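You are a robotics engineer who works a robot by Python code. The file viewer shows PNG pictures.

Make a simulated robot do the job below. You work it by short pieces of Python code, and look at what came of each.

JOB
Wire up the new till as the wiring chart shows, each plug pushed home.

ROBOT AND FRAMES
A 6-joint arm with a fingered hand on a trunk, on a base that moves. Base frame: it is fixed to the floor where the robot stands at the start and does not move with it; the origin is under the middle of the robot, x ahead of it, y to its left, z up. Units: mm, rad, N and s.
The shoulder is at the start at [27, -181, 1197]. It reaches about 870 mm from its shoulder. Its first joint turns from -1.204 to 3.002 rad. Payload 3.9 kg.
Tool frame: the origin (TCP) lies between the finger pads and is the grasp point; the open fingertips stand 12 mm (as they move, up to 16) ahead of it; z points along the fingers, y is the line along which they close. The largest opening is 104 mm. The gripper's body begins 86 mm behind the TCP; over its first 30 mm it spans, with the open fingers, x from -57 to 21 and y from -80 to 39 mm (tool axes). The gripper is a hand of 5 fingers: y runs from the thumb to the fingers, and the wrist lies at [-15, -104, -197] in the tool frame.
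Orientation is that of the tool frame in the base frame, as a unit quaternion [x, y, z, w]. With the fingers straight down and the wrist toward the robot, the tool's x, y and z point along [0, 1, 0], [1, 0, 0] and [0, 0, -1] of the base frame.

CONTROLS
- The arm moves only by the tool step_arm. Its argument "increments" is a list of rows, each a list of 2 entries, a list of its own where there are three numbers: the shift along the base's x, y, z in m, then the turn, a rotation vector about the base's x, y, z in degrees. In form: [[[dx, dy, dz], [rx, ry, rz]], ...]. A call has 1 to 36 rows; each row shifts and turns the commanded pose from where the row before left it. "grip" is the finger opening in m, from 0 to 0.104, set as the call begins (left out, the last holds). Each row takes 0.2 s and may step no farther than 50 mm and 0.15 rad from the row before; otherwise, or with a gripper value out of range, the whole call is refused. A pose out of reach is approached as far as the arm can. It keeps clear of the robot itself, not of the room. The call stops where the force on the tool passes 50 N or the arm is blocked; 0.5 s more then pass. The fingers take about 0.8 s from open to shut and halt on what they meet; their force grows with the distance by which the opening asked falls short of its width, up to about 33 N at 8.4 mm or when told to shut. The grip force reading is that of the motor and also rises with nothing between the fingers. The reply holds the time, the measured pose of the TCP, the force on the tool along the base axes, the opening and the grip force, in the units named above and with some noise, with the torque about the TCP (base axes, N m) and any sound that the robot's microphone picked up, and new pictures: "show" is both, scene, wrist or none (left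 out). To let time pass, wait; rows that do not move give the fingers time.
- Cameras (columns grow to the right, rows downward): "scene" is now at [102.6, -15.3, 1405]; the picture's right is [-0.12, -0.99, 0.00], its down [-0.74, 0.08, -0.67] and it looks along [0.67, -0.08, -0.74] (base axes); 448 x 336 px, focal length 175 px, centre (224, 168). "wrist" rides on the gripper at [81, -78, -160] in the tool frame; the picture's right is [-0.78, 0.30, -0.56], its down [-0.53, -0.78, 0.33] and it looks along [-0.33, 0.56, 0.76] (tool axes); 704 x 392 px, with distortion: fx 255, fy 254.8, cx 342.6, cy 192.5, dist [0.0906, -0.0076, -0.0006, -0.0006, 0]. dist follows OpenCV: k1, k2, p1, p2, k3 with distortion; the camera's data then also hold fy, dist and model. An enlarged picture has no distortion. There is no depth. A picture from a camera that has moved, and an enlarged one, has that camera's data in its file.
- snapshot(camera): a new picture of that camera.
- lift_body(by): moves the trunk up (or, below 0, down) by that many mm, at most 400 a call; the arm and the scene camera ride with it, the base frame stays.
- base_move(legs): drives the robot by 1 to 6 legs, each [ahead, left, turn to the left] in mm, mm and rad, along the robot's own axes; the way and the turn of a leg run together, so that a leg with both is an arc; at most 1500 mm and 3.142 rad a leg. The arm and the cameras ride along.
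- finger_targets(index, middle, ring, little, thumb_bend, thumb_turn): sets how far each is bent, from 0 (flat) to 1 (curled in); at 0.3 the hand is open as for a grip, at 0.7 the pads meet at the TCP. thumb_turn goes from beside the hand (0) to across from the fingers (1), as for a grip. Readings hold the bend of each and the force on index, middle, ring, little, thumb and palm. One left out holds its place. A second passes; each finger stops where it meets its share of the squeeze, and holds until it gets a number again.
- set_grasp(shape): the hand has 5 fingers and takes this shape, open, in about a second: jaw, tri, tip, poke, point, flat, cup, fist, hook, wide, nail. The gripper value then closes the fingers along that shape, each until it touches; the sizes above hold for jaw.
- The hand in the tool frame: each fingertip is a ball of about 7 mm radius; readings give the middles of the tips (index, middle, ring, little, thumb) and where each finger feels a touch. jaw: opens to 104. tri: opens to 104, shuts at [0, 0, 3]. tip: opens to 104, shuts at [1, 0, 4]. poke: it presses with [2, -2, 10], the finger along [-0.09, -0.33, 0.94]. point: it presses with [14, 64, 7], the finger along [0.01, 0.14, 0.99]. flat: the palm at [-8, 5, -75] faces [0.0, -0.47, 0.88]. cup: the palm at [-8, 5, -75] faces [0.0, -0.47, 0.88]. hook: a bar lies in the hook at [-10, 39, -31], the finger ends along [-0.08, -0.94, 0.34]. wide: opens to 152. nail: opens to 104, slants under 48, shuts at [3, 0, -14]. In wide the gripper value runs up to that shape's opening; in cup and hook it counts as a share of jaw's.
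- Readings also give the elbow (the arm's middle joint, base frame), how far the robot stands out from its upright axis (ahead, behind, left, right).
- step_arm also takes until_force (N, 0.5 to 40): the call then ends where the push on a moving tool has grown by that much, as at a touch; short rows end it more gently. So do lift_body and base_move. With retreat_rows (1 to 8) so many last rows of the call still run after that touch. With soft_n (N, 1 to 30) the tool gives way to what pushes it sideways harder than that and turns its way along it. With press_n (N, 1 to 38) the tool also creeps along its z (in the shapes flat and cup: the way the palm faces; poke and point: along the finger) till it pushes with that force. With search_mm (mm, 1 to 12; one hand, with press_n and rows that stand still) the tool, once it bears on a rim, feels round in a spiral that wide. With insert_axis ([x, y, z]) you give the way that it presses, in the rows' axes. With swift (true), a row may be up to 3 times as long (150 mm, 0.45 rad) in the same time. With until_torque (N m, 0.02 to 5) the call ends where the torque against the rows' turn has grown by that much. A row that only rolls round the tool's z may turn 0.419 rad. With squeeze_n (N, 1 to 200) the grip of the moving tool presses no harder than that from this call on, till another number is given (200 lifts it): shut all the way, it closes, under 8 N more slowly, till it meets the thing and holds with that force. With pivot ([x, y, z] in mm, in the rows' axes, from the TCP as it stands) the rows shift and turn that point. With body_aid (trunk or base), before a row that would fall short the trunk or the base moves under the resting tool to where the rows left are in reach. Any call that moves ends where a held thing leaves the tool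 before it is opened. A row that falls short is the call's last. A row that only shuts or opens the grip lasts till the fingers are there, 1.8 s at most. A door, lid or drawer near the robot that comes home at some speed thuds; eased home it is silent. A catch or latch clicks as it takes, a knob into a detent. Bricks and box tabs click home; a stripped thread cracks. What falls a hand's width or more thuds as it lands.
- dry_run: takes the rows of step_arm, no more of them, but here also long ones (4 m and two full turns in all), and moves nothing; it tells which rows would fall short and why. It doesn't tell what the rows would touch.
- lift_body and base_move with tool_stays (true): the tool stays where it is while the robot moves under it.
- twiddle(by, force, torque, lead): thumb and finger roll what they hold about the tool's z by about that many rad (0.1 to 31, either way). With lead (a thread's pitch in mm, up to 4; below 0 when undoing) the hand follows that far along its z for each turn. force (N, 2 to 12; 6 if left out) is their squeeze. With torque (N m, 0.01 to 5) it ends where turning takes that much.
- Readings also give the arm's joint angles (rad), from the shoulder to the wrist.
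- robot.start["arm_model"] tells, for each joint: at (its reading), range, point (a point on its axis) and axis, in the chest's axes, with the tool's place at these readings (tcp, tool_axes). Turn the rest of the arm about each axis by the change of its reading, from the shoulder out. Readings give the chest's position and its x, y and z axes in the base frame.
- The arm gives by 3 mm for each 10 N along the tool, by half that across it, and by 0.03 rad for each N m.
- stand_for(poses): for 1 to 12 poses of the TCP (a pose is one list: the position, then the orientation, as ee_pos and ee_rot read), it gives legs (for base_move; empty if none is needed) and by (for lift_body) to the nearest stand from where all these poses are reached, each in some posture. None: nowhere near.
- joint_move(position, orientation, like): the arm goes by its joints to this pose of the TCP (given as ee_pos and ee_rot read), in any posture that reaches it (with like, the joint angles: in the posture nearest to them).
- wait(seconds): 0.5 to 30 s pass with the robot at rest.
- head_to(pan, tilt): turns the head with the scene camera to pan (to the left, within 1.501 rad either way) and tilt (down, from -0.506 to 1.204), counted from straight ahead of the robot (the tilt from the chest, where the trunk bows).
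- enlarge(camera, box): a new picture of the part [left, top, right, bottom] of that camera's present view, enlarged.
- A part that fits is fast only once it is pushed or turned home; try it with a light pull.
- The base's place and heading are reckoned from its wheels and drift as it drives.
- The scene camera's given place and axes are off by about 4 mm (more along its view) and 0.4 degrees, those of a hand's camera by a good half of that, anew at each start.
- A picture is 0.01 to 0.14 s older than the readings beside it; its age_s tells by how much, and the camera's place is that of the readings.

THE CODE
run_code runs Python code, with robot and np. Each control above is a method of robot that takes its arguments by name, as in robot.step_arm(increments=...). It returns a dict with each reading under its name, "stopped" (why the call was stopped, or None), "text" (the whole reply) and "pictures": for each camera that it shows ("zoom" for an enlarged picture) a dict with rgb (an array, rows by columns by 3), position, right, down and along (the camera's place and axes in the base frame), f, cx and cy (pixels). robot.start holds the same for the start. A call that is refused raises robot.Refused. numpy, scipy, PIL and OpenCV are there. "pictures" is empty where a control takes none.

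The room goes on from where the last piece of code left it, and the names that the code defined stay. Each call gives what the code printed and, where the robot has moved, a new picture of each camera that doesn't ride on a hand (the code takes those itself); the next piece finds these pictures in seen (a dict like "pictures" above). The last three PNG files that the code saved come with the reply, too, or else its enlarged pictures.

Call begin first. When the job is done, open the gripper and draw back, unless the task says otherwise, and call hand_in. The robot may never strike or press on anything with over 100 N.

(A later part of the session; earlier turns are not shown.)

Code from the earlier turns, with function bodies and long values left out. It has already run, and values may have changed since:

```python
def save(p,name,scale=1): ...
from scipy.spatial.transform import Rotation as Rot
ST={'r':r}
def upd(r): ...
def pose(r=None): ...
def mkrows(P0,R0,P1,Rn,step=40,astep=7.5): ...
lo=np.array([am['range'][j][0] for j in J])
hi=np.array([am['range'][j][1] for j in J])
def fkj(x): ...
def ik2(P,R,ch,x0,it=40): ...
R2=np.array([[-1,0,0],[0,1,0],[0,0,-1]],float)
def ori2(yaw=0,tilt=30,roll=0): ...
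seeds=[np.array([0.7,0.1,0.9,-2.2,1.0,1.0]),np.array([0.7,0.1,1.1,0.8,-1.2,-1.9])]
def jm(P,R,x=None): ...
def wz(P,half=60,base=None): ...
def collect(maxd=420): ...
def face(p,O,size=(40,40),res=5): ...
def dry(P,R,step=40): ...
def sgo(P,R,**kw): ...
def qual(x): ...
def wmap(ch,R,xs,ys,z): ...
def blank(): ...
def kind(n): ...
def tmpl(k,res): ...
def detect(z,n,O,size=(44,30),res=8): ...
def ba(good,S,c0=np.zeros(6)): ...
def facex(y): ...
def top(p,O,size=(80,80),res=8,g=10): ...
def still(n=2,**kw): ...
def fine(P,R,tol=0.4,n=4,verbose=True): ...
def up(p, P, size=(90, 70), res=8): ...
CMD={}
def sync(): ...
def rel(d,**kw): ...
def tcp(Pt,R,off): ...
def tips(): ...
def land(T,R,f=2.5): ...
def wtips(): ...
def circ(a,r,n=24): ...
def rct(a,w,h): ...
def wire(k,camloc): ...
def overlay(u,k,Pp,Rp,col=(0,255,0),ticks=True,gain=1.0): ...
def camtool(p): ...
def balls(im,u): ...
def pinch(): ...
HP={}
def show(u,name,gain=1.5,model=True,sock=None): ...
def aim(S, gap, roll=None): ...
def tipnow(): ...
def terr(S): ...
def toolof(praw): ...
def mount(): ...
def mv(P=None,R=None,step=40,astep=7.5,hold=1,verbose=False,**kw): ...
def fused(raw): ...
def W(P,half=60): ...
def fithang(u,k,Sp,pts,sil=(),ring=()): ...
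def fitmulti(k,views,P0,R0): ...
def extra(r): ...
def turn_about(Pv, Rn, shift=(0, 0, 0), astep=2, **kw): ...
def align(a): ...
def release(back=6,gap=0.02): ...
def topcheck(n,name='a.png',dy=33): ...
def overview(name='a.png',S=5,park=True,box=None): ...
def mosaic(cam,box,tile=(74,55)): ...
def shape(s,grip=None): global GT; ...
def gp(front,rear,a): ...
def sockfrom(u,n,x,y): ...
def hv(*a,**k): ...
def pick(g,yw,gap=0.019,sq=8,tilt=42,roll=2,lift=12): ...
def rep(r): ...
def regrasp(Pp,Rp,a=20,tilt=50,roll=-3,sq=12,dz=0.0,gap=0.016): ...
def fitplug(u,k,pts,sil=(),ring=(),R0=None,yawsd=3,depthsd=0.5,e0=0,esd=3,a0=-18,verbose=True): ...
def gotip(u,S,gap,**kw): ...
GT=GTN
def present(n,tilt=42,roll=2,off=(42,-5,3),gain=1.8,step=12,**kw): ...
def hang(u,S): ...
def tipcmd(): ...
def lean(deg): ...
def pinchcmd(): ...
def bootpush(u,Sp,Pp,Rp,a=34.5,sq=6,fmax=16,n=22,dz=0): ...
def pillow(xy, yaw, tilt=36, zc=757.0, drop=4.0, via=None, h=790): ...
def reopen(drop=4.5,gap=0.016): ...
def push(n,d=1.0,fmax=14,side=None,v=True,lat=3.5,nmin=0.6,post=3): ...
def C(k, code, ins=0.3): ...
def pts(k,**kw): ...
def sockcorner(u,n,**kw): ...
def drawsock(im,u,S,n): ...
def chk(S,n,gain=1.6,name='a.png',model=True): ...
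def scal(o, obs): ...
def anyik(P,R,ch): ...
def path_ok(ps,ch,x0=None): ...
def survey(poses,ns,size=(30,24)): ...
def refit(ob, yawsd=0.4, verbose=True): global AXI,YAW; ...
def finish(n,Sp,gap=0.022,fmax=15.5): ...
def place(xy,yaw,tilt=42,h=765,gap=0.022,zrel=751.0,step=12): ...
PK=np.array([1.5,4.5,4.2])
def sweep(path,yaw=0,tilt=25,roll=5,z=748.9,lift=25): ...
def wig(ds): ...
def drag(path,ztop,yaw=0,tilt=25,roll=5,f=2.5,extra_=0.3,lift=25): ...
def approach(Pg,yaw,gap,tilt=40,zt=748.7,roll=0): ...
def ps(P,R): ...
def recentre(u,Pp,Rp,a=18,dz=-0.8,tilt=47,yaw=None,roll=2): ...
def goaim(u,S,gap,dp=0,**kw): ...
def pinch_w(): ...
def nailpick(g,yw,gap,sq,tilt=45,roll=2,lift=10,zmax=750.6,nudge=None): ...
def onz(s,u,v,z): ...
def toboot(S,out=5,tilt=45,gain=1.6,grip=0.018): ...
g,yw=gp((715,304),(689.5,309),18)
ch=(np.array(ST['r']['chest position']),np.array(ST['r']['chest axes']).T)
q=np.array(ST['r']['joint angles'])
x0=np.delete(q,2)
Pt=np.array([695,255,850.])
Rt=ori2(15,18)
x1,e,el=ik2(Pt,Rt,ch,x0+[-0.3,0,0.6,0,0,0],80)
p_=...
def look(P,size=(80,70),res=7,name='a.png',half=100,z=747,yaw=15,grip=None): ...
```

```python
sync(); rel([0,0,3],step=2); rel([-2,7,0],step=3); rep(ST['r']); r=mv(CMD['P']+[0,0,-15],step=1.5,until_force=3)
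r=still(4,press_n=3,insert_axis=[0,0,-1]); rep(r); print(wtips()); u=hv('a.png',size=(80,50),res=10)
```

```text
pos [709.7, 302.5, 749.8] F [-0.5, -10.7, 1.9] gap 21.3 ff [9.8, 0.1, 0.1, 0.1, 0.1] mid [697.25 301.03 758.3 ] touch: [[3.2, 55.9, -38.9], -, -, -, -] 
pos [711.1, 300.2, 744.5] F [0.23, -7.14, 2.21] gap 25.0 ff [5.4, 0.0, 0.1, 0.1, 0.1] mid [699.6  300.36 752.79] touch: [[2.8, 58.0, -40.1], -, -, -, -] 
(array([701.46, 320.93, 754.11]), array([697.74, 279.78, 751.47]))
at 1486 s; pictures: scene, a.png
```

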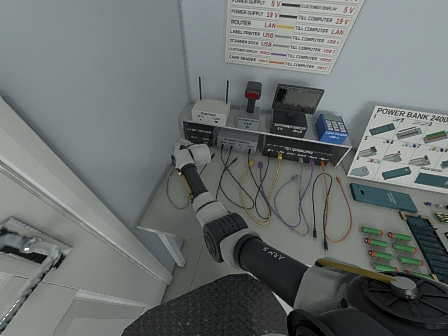

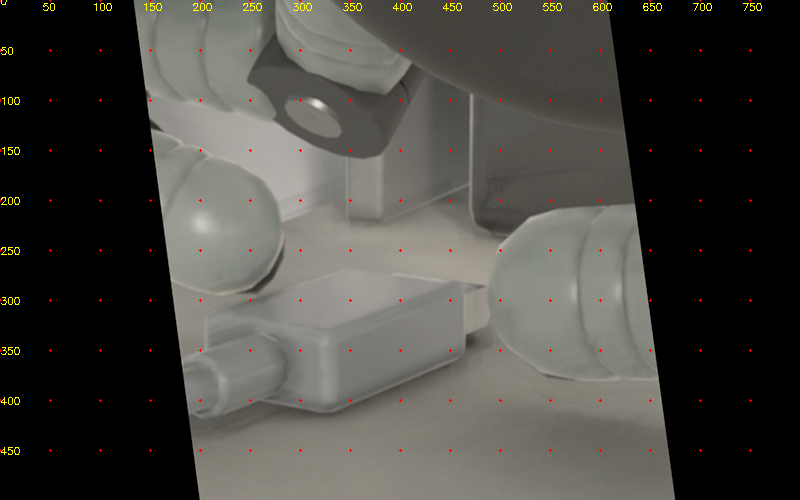

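```python
sync(); r=rel([0,-6,3],step=2); rep(r); rel([0,-15,30],step=10); rep(ST['r'])
upd(robot.set_grasp(shape='poke')); sync()
p=look([690,300],size=(110,100),res=7,half=150)
```

```text
pos [709.6, 296.8, 748.6] F [-0.4, 0.9, -0.9] gap 24.7 ff [0.0, 0.0, 0.0, 0.0, 0.1] mid [698.12 297.04 756.92]  
pos [710.6, 280.5, 778.2] F [0.3, 0.3, -0.5] gap 24.7 ff [0.0, 0.0, 0.0, 0.1, 0.1] mid [699.12 280.74 786.52]
at 1493 s; pictures: scene, a.png
```

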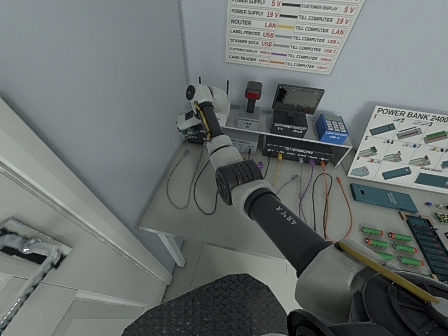

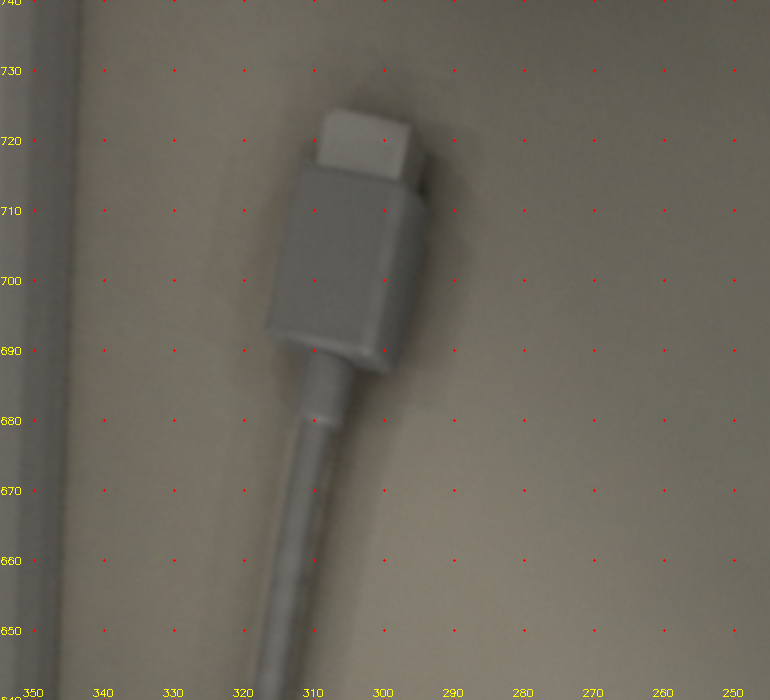

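```python
R=ori2(5,30,18); print(dry(tcp([690,325,748],R,PK),R)[:200])
sweep([(689,324.5),(689,310),(690,293)],yaw=5,tilt=30,roll=18)
p=look([690,285],size=(110,100),res=7,half=150)
```

```text
every row is in reach
landed [690.62 324.58 746.41] [0.5, 0.3, 0.5]
[689.81 309.08 747.42] [0.5, -0.1, -0.3] None
[690.51 292.58 749.52] [-0.6, 0.5, 0.4] None
at 1504 s; pictures: scene, a.png
```

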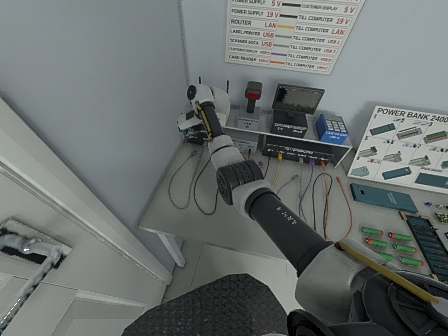

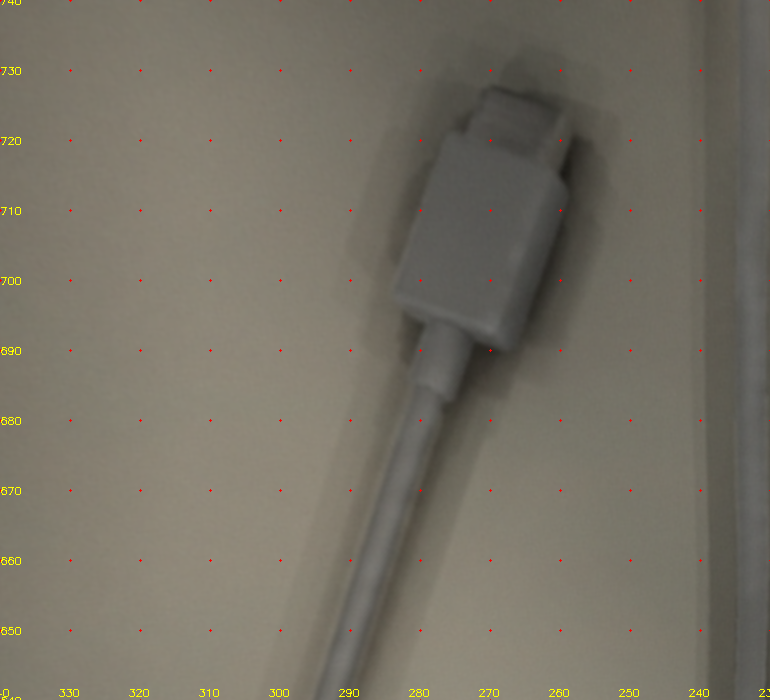

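```python
mv([700,250,835],ori2(5,30,2)); shape('nail',0.025); sync()
g,yw=gp((717,267),(692.7,275.3),18); print(g,yw)
for y_ in (-16,-13,-10,-7,-4):
    R=ori2(y_,45,2); T=tcp([g[0],g[1],749.5],R,GT)
    rows=mkrows(CMD['P'],CMD['R'],T+[0,0,40],R,40,7.5)+mkrows(T+[0,0,40],R,T+[0,0,-6],R,8,4)
    t=robot.dry_run(increments=rows)['text']
    if 'short' not in t and 'short' not in dry(T,R): break
print(y_,t[:100])
ok=nailpick(g,y_,0.025,12,tilt=45); print(ok)
```

```text
[699.97 272.82] -18.858308946833436
-16 every row is in reach
fingertips at the last pose, as now bent (base frame): [[706.0, 292.0, 744.0],
landed [ 0.89  0.16 -0.21] tips [707.43 293.19 749.89] [696.29 255.16 749.77]
pos [712.6, 271.1, 740.8] F [1.2, 0.06, 2.81] gap 25.6 ff [0.1, 0.0, 0.0, 0.0, 1.8] mid [701.48 273.53 749.5 ] touch: [-, -, -, -, [7.5, -15.9, -7.9]] 
pos [710.7, 271.3, 739.9] F [-0.55, -0.27, 3.33] gap 9.4 ff [12.9, 0.1, 0.0, 0.0, 15.2] mid [698.51 272.74 747.58] touch: [[1.0, 7.2, -10.4], -, -, -, [1.3, -9.2, -8.7]] 
pos [711.1, 270.2, 750.2] F [-0.1, 0.1, -0.2] gap 9.5 ff [7.9, 0.1, 0.0, 0.0, 7.8] mid [699.12 271.68 757.15] touch: [[1.8, 7.3, -11.3], -, -, -, [0.2, -9.2, -9.5]] 
True
at 1519 s; pictures: scene, a.png
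```

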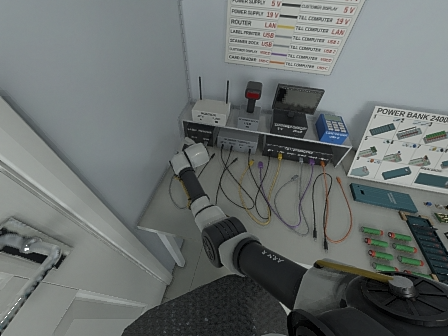

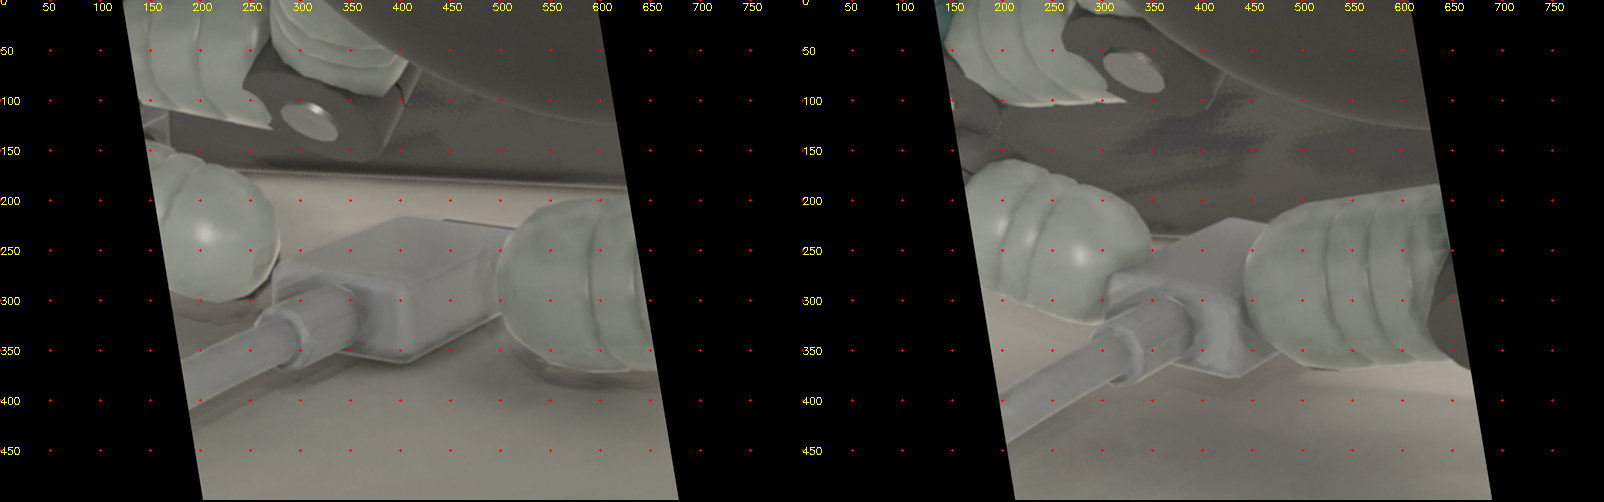

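```python
R1=ori2(-5,43,2)
r=mv(tcp([700,255,800],R1,GT),R1,step=8,astep=3); rep(r)
for q in ([685,170,850],[680,60,855],[690,-60,850],[705,-150,835],[712,-183,805]):
    t=dry(tcp(q,R1,GT),R1)
    if 'short' in t: print(q,t); break
    r=mv(tcp(q,R1,GT),R1,step=12,astep=3); rep(r)
    if r['stopped']: break
u=hv('a.png')
```

```text
pos [714.3, 254.4, 789.8] F [-0.1, -0.3, 0.6] gap 9.5 ff [7.7, 0.0, 0.0, 0.0, 7.6] mid [702.53 253.64 797.2 ] touch: [[2.1, 7.2, -10.6], -, -, -, [0.1, -8.8, -9.9]] 
pos [696.9, 171.1, 842.7] F [-0.2, -0.2, 0.2] gap 9.5 ff [7.5, 0.1, 0.0, 0.1, 7.6] mid [685.13 170.34 850.1 ] touch: [[2.0, 7.4, -10.9], -, -, -, [0.5, -9.4, -9.7]] 
pos [692.9, 60.0, 847.4] F [-0.1, 0.9, -0.9] gap 9.5 ff [7.5, 0.1, 0.1, 0.1, 7.3] mid [681.12  59.14 854.78] touch: [[1.6, 6.6, -11.6], -, -, -, [1.3, -9.1, -10.7]] 
pos [702.9, -61.1, 839.6] F [0.5, 0.0, -0.3] gap 9.5 ff [7.3, 0.0, 0.1, 0.0, 7.2] mid [691.57 -62.27 847.42] touch: [[1.2, 7.1, -11.5], -, -, -, [1.2, -10.4, -9.9]] 
pos [718.5, -150.1, 828.4] F [-0.1, -0.2, -1.3] gap 9.5 ff [7.1, 0.0, 0.0, 0.1, 6.9] mid [ 707.19 -151.29  836.24] touch: [[1.3, 5.8, -11.3], -, -, -, [1.8, -9.3, -9.9]] 
pos [724.3, -182.5, 796.5] F [-0.1, 0.2, -0.1] gap 9.5 ff [7.1, 0.0, 0.0, 0.0, 6.9] mid [ 712.99 -183.69  804.34] touch: [[0.9, 5.7, -9.4], -, -, -, [1.5, -9.3, -9.0]]
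at 1533 s; pictures: scene, a.png
```

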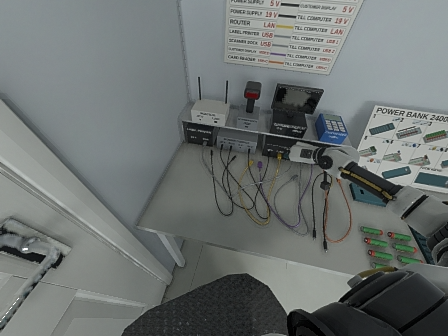

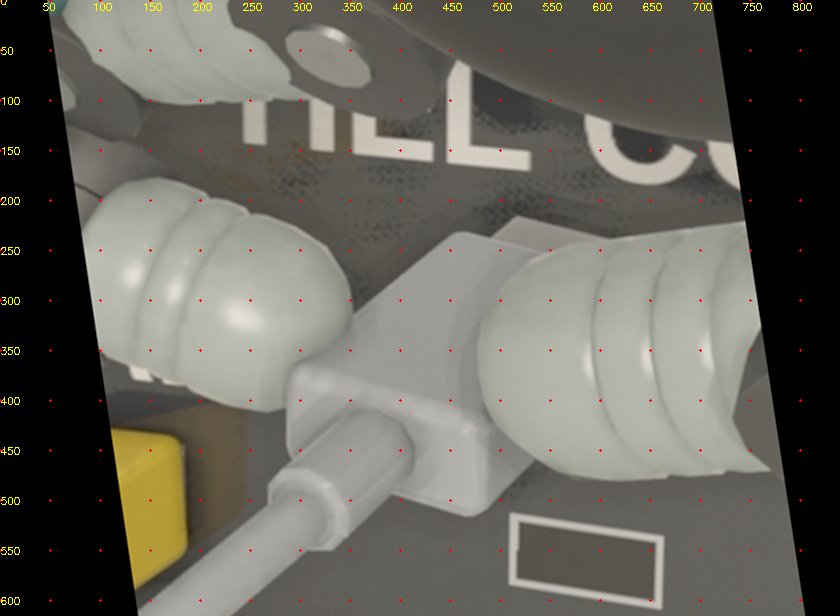

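```python
Pp,Rp=fitplug(u,'usb',pts('usb',rtl=(294,364),rtr=(487,415),rbr=(476,518),ftl=(459,231),Ttl=(516,215),boot=(309,509)),e0=4,a0=-19)
S=sockcorner(u,'TUSB1',tl=(510,512),tr=(664,536),bl=(509,584),br=(661,609))
save(dict(rgb=drawsock(show(u,None,gain=1.5),u,S,'TUSB1')),'a.png')
```

```text
plug front [ 734.82 -185.52  801.66] ypr [-5.52  9.27  6.57] pinch in plug [-21.47   0.37   6.56] res [ 0.1  0.1 -1.5  0.1  0.1 -0.1 -1.2 -0.3  1.   0.3  1.1 -0.2]
socket [[ 0.   -0.88  0.06]
 [ 0.   -1.36 -0.03]
 [ 0.   -0.85 -0.13]
 [ 0.   -1.27 -0.17]]
at 1533 s; pictures: a.png
```

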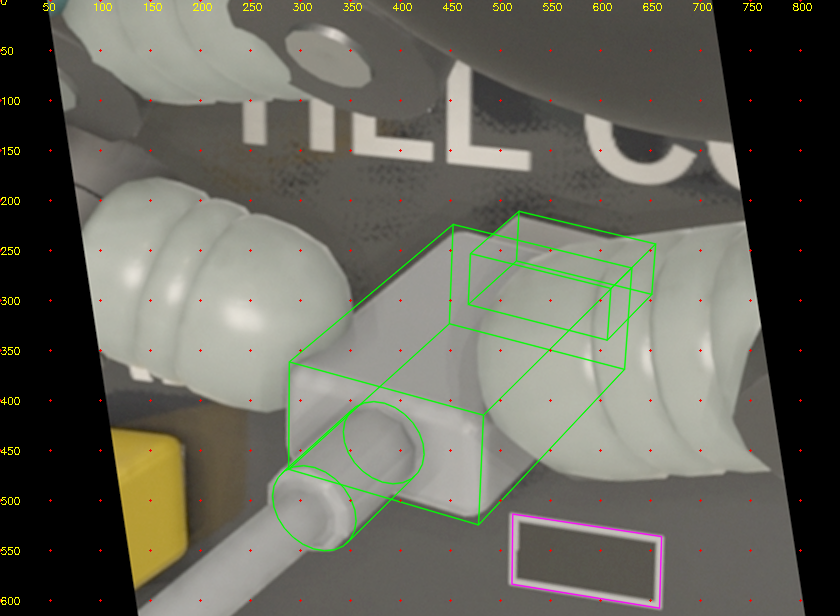

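```python
r=goaim(u,S,7,dp=3); rep(r); u=chk(S,'TUSB1',gain=1.5)
P,R=u['tool']; print('tip',P+R@(HP['P']+HP['R']@[9,0,0])-S, Rot.from_matrix(CMD['R']@R2.T).as_euler('ZXY',degrees=True))
```

```text
pos [734.0, -178.8, 763.7] F [1.2, -0.9, 0.0] gap 9.5 ff [7.1, 0.0, 0.0, 0.0, 6.8] mid [ 723.68 -179.6   772.85] touch: [[0.8, 6.2, -10.6], -, -, -, [1.0, -9.8, -8.5]] 
tip [-6.63  0.53 -0.63] [ -1.62  -4.53 -36.77]
at 1535 s; pictures: scene, a.png
```

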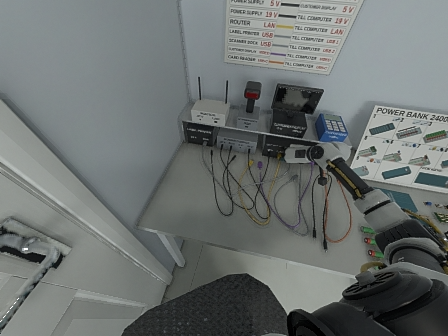

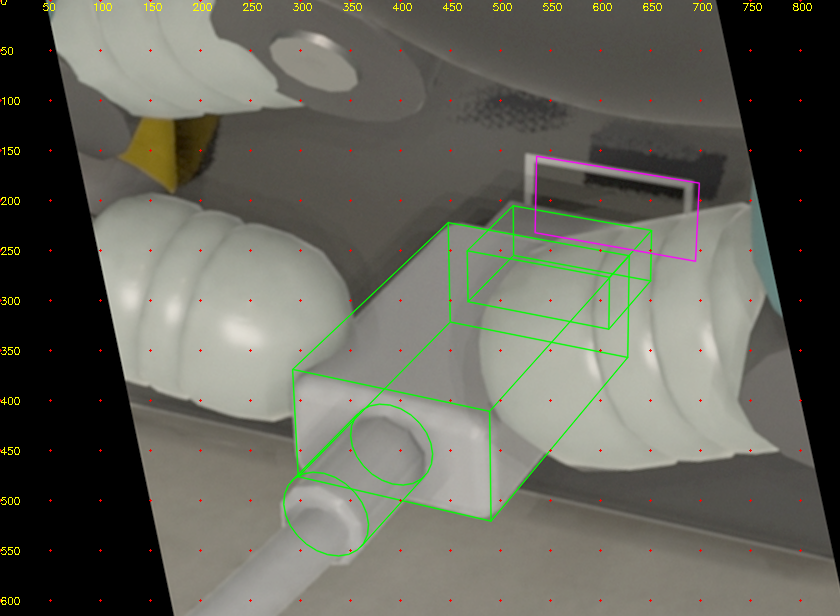

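```python
Pp,Rp=fitplug(u,'usb',pts('usb',rtl=(297,373),rtr=(489,413),rbr=(487,519),ftl=(453,226),Ttl=(510,202),boot=(324,520)),e0=6,a0=-21)
S=sockcorner(u,'TUSB1',tl=(525,153),tr=(693,180))
r=goaim(u,S,1.8,dp=4); rep(r); u=chk(S,'TUSB1',gain=1.5)
P,R=u['tool']; print('tip',P+R@(HP['P']+HP['R']@[9,0,0])-S, Rot.from_matrix(CMD['R']@R2.T).as_euler('ZXY',degrees=True))
```

```text
plug front [ 745.44 -180.33  768.47] ypr [-1.94  4.59  0.37] pinch in plug [-21.64   0.2    6.89] res [ 0.2  0.3 -0.7  0.6  0.2 -0.8 -1.1 -0.6  0.9  0.6  0.4 -0.2]
socket [[ 0.   -0.1   0.03]
 [ 0.   -0.59  0.08]]
pos [739.6, -178.3, 763.9] F [0.1, 0.5, -0.7] gap 9.5 ff [6.9, 0.0, 0.1, 0.0, 6.9] mid [ 729.42 -179.14  773.2 ] touch: [[0.6, 6.4, -9.8], -, -, -, [-0.1, -10.7, -8.4]] 
tip [-1.13 -0.07 -0.8 ] [ -1.31  -4.83 -36.14]
at 1536 s; pictures: scene, a.png
```

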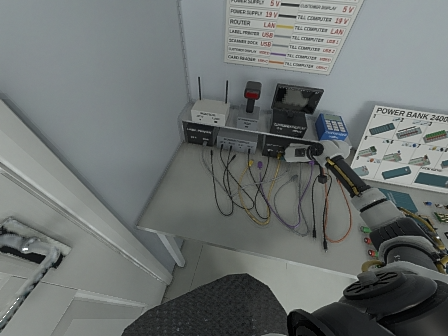

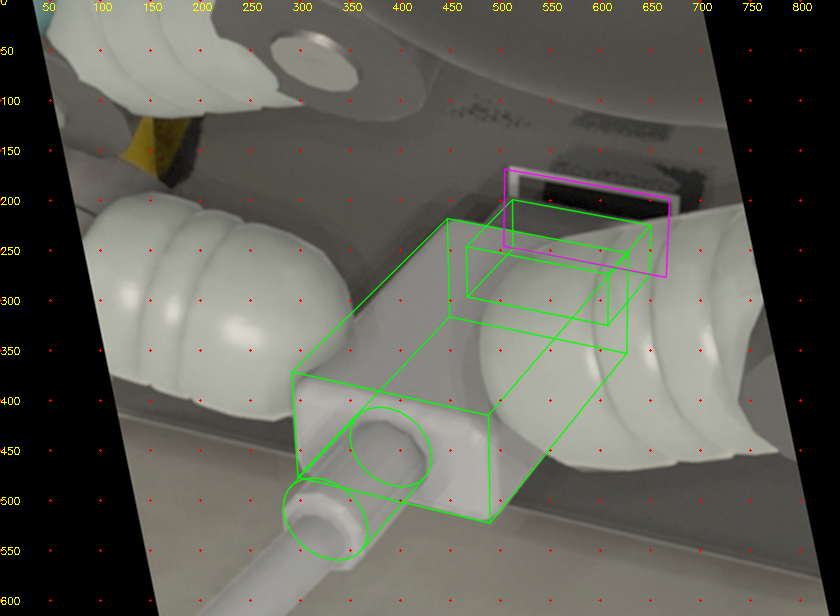

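```python
rel([0,0,0.9],step=1); sn=push(10,d=1.0,fmax=7.0); rep(ST['r']); u=chk(S,'TUSB1',gain=1.5)
P,R=u['tool']; print('tip',P+R@(HP['P']+HP['R']@[9,0,0])-S)
```

```text
1: x739 F(-0.4 0.2 -0.0) N7/7 | 2: x741 F(-0.2 0.1 0.3) N7/7 | 3: x741 F(0.3 -0.2 -0.2) N7/7 | 4: x742 F(-2.2 0.3 -0.5) N9/10 | 5: x742 F(-3.0 -0.2 -0.3) N11/12 | 6: x743 F(-2.6 0.1 -0.0) N12/12 | 7: x743 F(-4.5 1.1 -0.1) N13/12 | 8: x744 F(-6.2 0.4 -0.1) N14/13 | 9: x745 F(-5.3 1.1 0.7) N14/11 | 10: x748 F(0.4 0.0 -0.3) N0/0 ['stopped in row 3: the held thing left the tool; the commanded pose is now the measured one']
pos [748.5, -179.1, 765.9] F [0.41, 0.03, -0.3] gap 0.2 ff [0.1, 0.0, 0.0, 0.1, 0.1] mid [ 737.72 -178.41  775.6 ]  ['stopped in row 3: the held thing left the tool; the commanded pose is now the measured one']
tip [ 8.29 -0.07  1.14]
at 1548 s; pictures: scene, a.png
```

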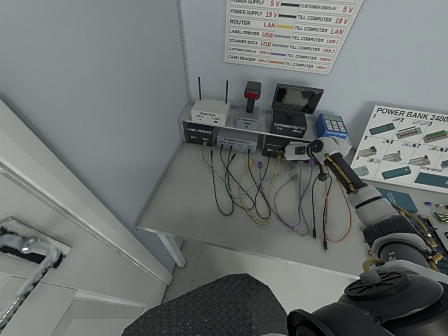

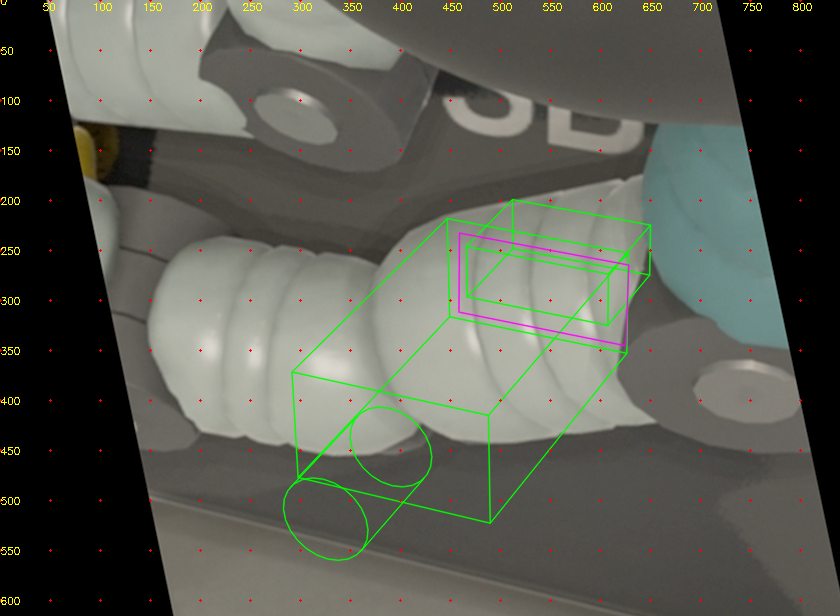

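```python
sync(); still(4,grip=0.022); rel([-22,0,25],step=10); rel([0,0,40],step=15)
p=look([690,-175],size=(170,150),res=5,half=170,name='b.png')
x=overview(S=6,park=False)
```

```text
at 1554 s; pictures: scene, b.png, a.png
```

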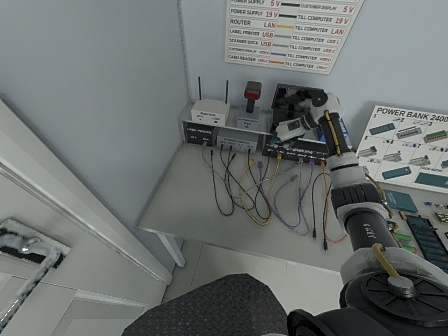

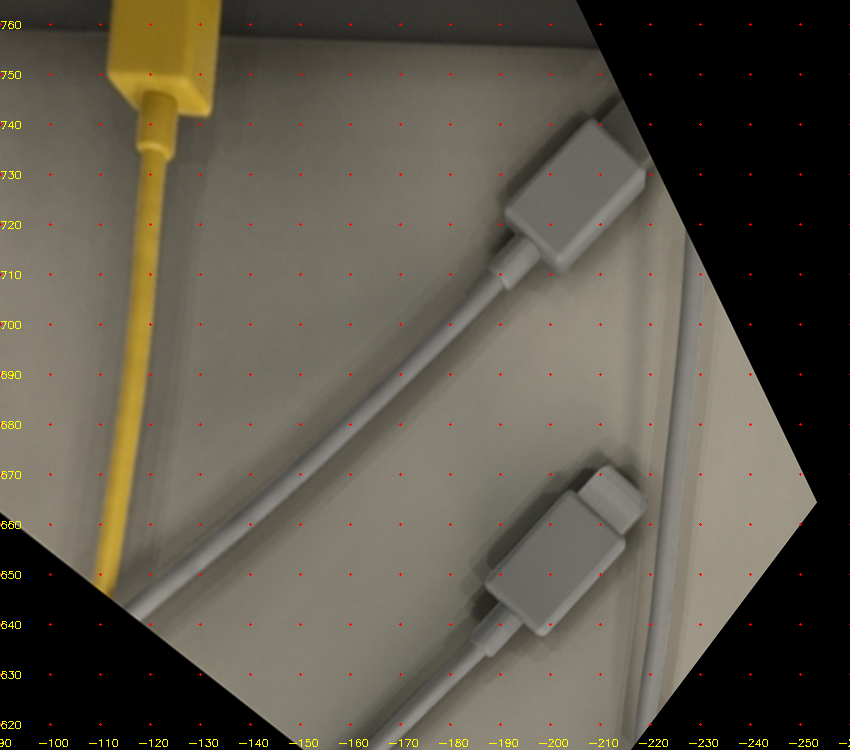

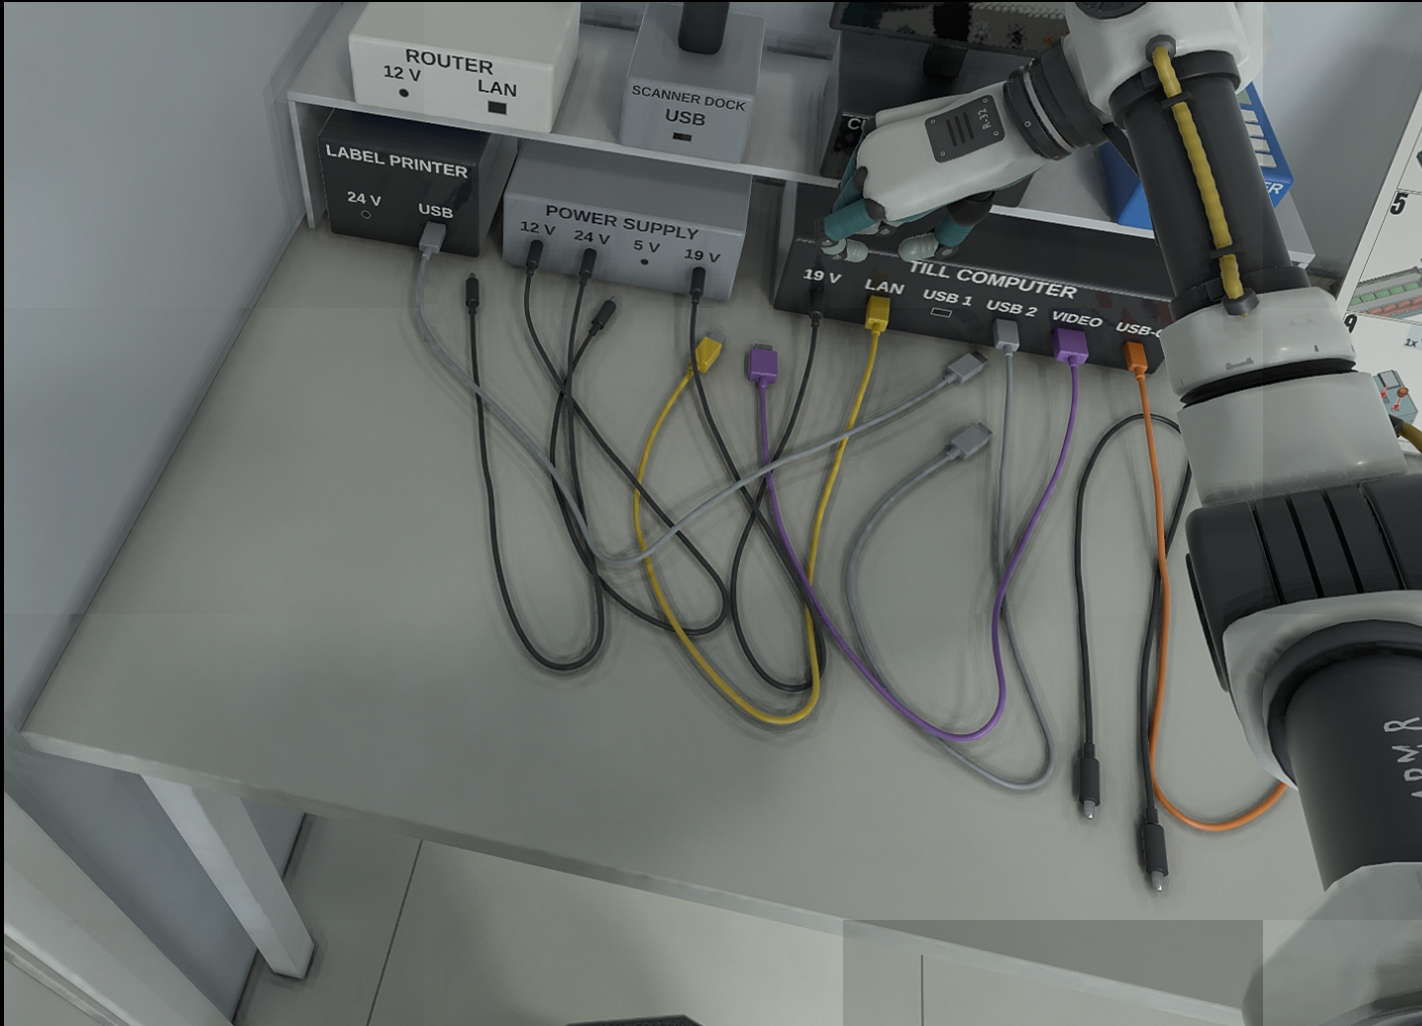

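```python
p=look([685,20],size=(190,130),res=5,half=170,name='b.png')
p=look([685,180],size=(170,130),res=5,half=170)
```

```text
at 1558 s; pictures: scene, b.png, a.png
```

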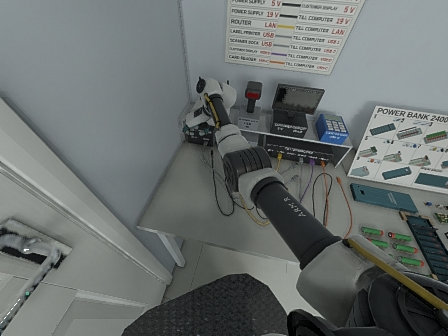

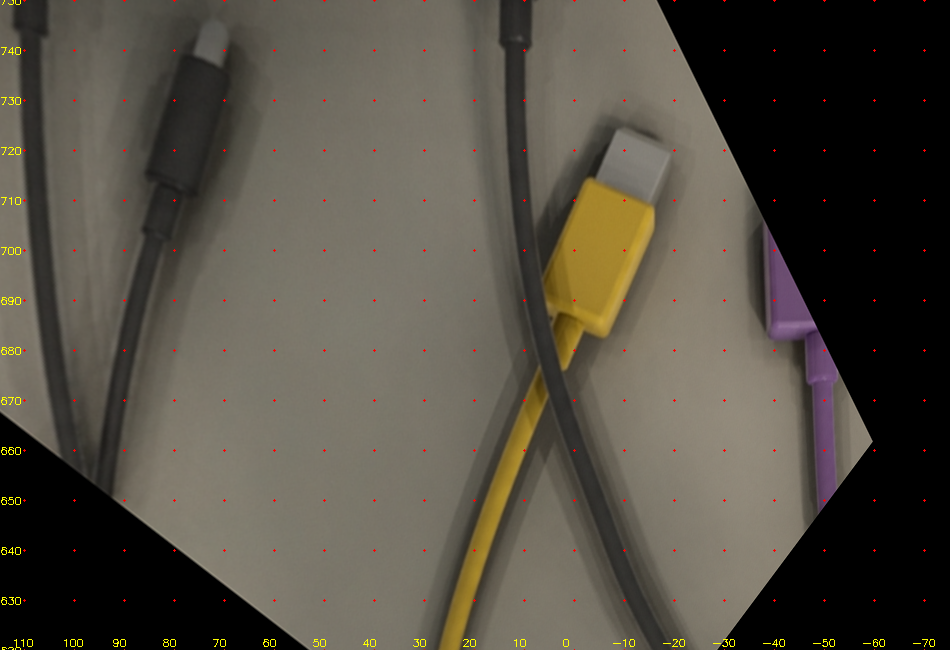

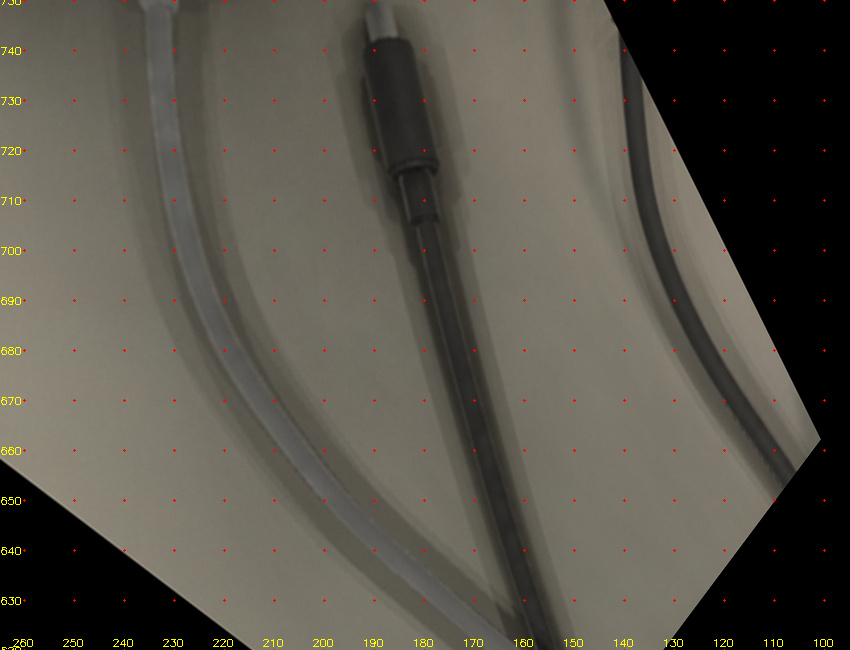

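```python
mv([690,60,850],ori2(5,22)); upd(robot.set_grasp(shape='poke')); sync()
sweep([(691,-22),(691,0),(690,22)],tilt=22,roll=0,lift=0)
R=CMD['R']; mv(tcp([692,5,752],R,PK),R,step=8); rel([0,0,40],step=12)
p=look([685,25],size=(150,130),res=5.5,half=170)
```

```text
landed [690.98 -21.41 746.83] [0.2, 0.0, 0.6]
[688.58   0.9  746.74] [0.8, -0.5, -0.4] None
[689.18  23.3  747.74] [0.9, -0.9, 0.5] None
at 1575 s; pictures: scene, a.png
```

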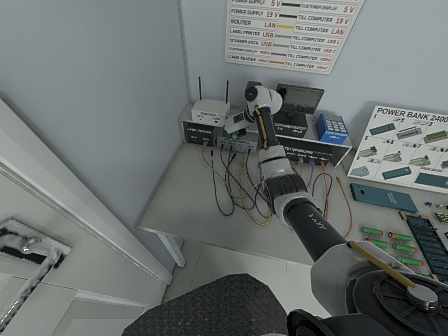

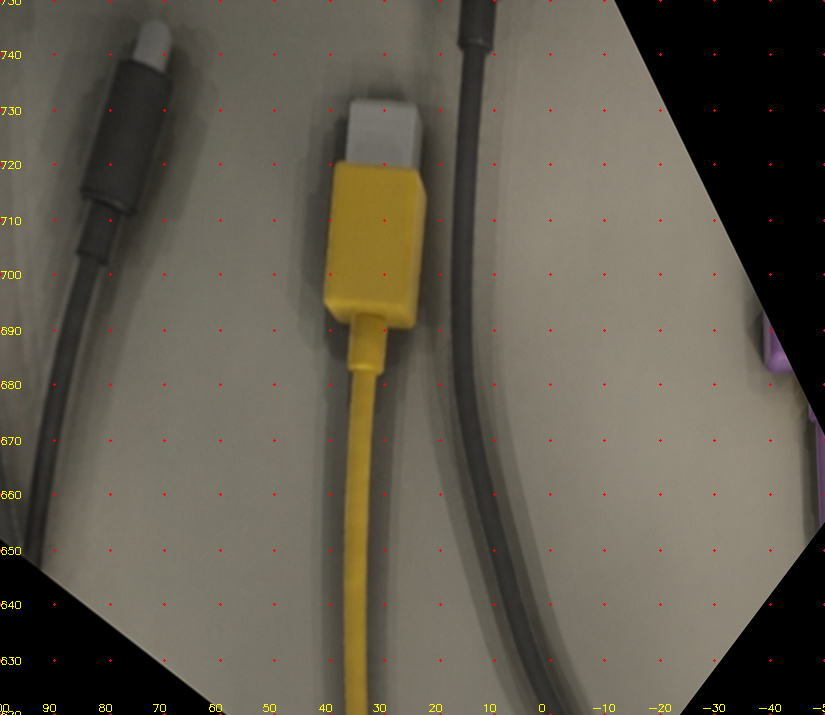

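```python
R=ori2(0,22,0)
for q in ([700,28,800],[700,26,775],[700,25,765]): mv(tcp(q,R,PK),R,step=12)
for q in ([694,8,763],[684,-14,761]): r=mv(tcp(q,R,PK),R,step=6)
mv(tcp([690,0,766],R,PK),R,step=6); rel([0,0,45],step=12)
shape('tip',0.023); sync()
g,yw=gp((719,30.3),(693,32.3),15); print(g,yw)
T,Rg=approach(g,yw,0.022,tilt=40,roll=2,zt=749.5); land(T,Rg); r=still(4,press_n=2.5,insert_axis=[0,0,-1]); rep(r); u=hv('a.png',size=(80,50),res=10)
```

```text
[704.04  31.45] -4.398705354995524
landed [-0.95  1.4  -0.26] tips [705.3   51.31 749.95] [701.5   14.2  749.19]
pos [701.4, 33.2, 751.9] F [-0.47, 0.71, 2.54] gap 22.4 ff [0.0, 0.1, 0.1, 0.0, 1.4] mid [703.5   32.56 749.57] touch: [-, -, -, -, [3.9, -22.6, 11.7]]
at 1593 s; pictures: scene, a.png
```

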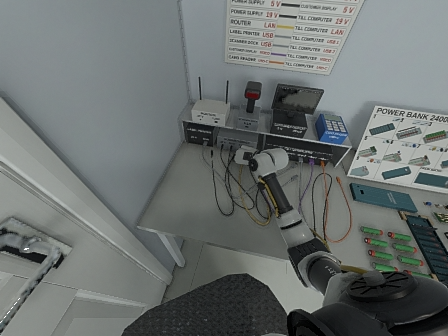

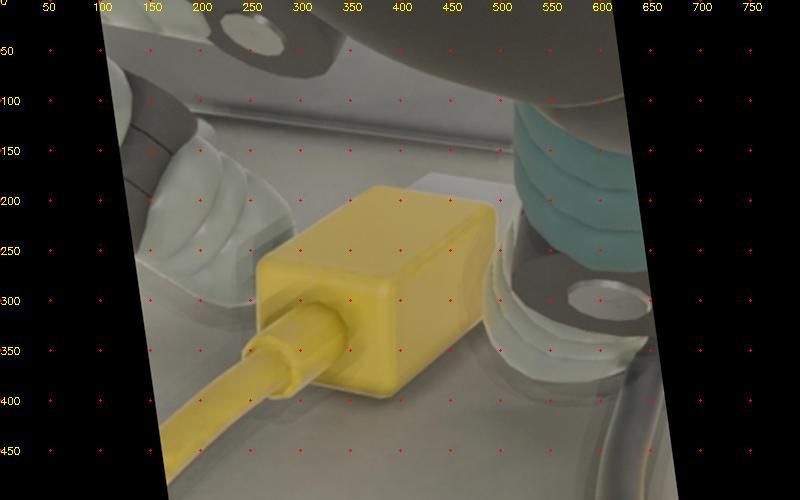

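```python
r=still(7,grip=0.0,squeeze_n=14,press_n=2,insert_axis=[0,0,-1]); rep(r)
sync(); r=rel([0,0,10],step=4); rep(r)
R1=ori2(5,38,2); r=mv(tcp([695,40,800],R1,GT),R1,step=10,astep=4)
R1=ori2(22,38,2); r=mv(tcp([690,165,800],R1,GT),R1,step=12,astep=4); rep(r)
r=mv(tcp([676,149,772],R1,GT),R1,step=8); rep(r); u=hv('a.png',size=(100,70),res=8,half=80)
```

```text
pos [701.3, 33.5, 751.4] F [0.08, -0.33, 1.75] gap 7.6 ff [9.2, 0.0, 0.0, 0.0, 9.5] mid [703.8   32.13 748.97] touch: [[1.3, 7.4, 4.8], -, -, -, [-0.4, -8.2, 3.1]] 
pos [700.6, 31.5, 760.1] F [0.0, 0.9, 0.3] gap 7.5 ff [7.3, 0.1, 0.0, 0.0, 7.2] mid [702.9   30.83 756.83] touch: [[0.9, 7.0, 4.0], -, -, -, [0.1, -8.6, 3.4]] 
pos [688.5, 164.6, 802.7] F [-0.4, -0.3, -0.4] gap 7.4 ff [7.1, 0.0, 0.0, 0.0, 7.0] mid [690.74 164.99 799.34] touch: [[1.5, 6.9, 3.8], -, -, -, [-0.5, -8.1, 3.1]] 
pos [674.7, 147.5, 774.6] F [0.4, 0.1, 0.0] gap 7.4 ff [6.9, 0.0, 0.0, 0.0, 7.0] mid [676.95 147.89 771.25] touch: [[1.5, 7.0, 4.3], -, -, -, [0.0, -7.4, 2.6]]
at 1603 s; pictures: scene, a.png
```

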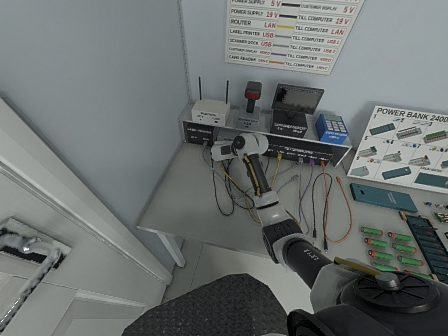

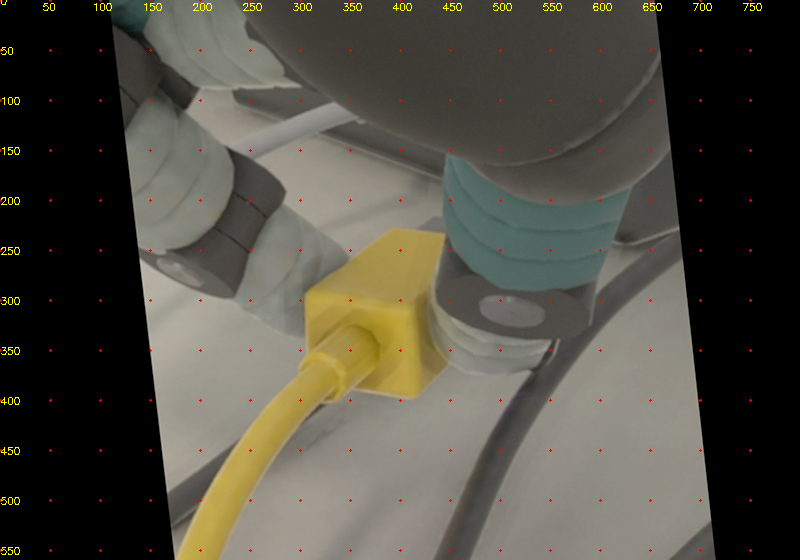

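```python
r=mv(tcp([674,150,756],R1,GT),R1,step=6); r=mv(tcp([674,150,746],R1,GT),R1,step=2,until_force=2.5); rep(r)
r=still(5,grip=0.021); rel([0,0,25],step=8)
p=look([685,165],size=(170,130),res=5,half=170)
```

```text
pos [672.8, 150.0, 750.5] F [1.1, 0.4, -0.2] gap 7.5 ff [7.9, 0.0, 0.0, 0.1, 8.3] mid [675.14 149.92 747.88] touch: [[0.2, 6.9, 3.9], -, -, -, [0.1, -7.4, 2.7]] ["stopped in row 5: the force on the tool changed by as much as was asked; the commanded pose now lies on the row's line, as far along as the tool got"]
at 1612 s; pictures: scene, a.png
```

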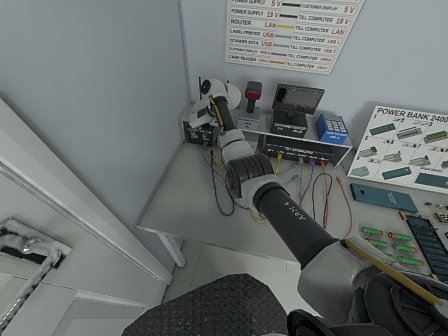

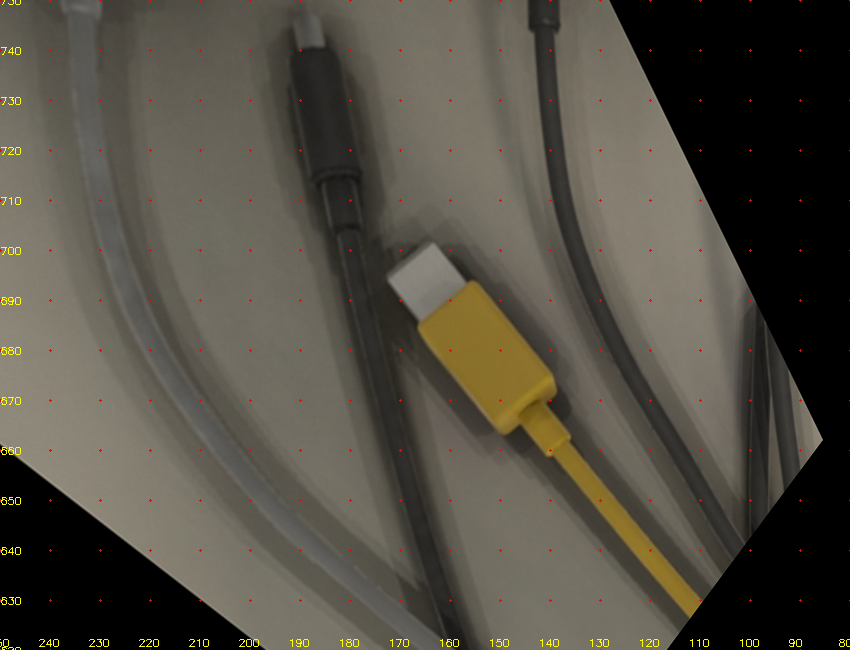

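```python
mv([705,190,835],ori2(5,30,2)); shape('nail',0.017); sync()
g,yw=gp((740.5,187),(714.8,182.6),18); print(g,yw)
ok=nailpick(g,5,0.017,8,tilt=42,lift=8); print(ok)
```

```text
[722.76 183.96] 9.715202316684682
landed [ 0.77 -0.5  10.13] tips [723.96 200.84 758.95] [725.03 168.16 759.83]
pos [734.9, 185.9, 751.0] F [0.25, 0.36, 3.11] gap 16.4 ff [0.1, 0.0, 0.0, 0.1, 0.0] mid [722.71 184.44 759.98]  
too high
False
at 1624 s; pictures: scene, a.png
```

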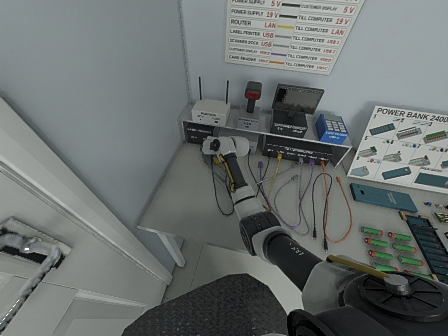

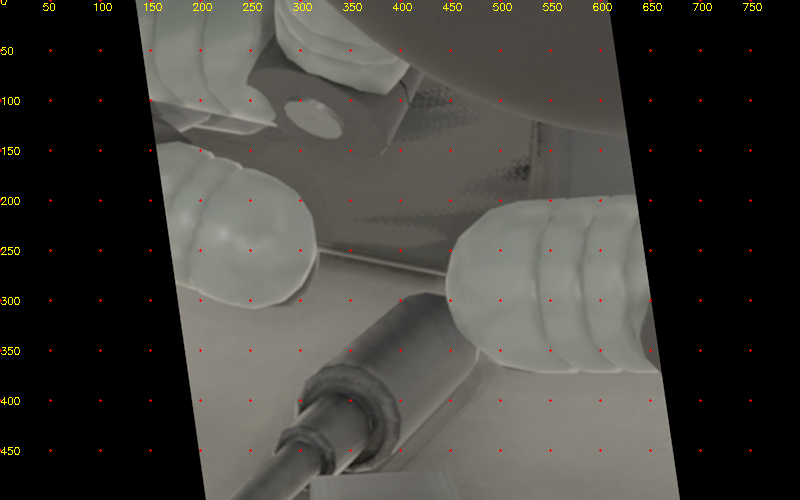

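```python
sync(); rel([-10,0,50],step=12); mv([700,185,830],ori2(5,35,2)); shape('tip',0.018); sync()
p=look([705,170],size=(110,100),res=7,half=130,name='b.png')
g,yw=gp((740.5,187),(714.8,182.6),15)
T,Rg=approach(g,9,0.018,tilt=38,roll=1,zt=749.5); land(T,Rg); r=still(4,press_n=2.5,insert_axis=[0,0,-1]); rep(r); u=hv('a.png',size=(80,56),res=10)
```

```text
landed [ 1.77  1.06 -0.51] tips [725.33 202.4  748.5 ] [731.4  169.52 749.81]
pos [724.4, 185.4, 751.9] F [-0.35, -0.42, 2.24] gap 14.5 ff [0.1, 0.0, 0.0, 0.0, 3.0] mid [727.09 185.83 748.57] touch: [-, -, -, -, [2.6, -20.2, 12.7]]
at 1639 s; pictures: scene, b.png, a.png
```

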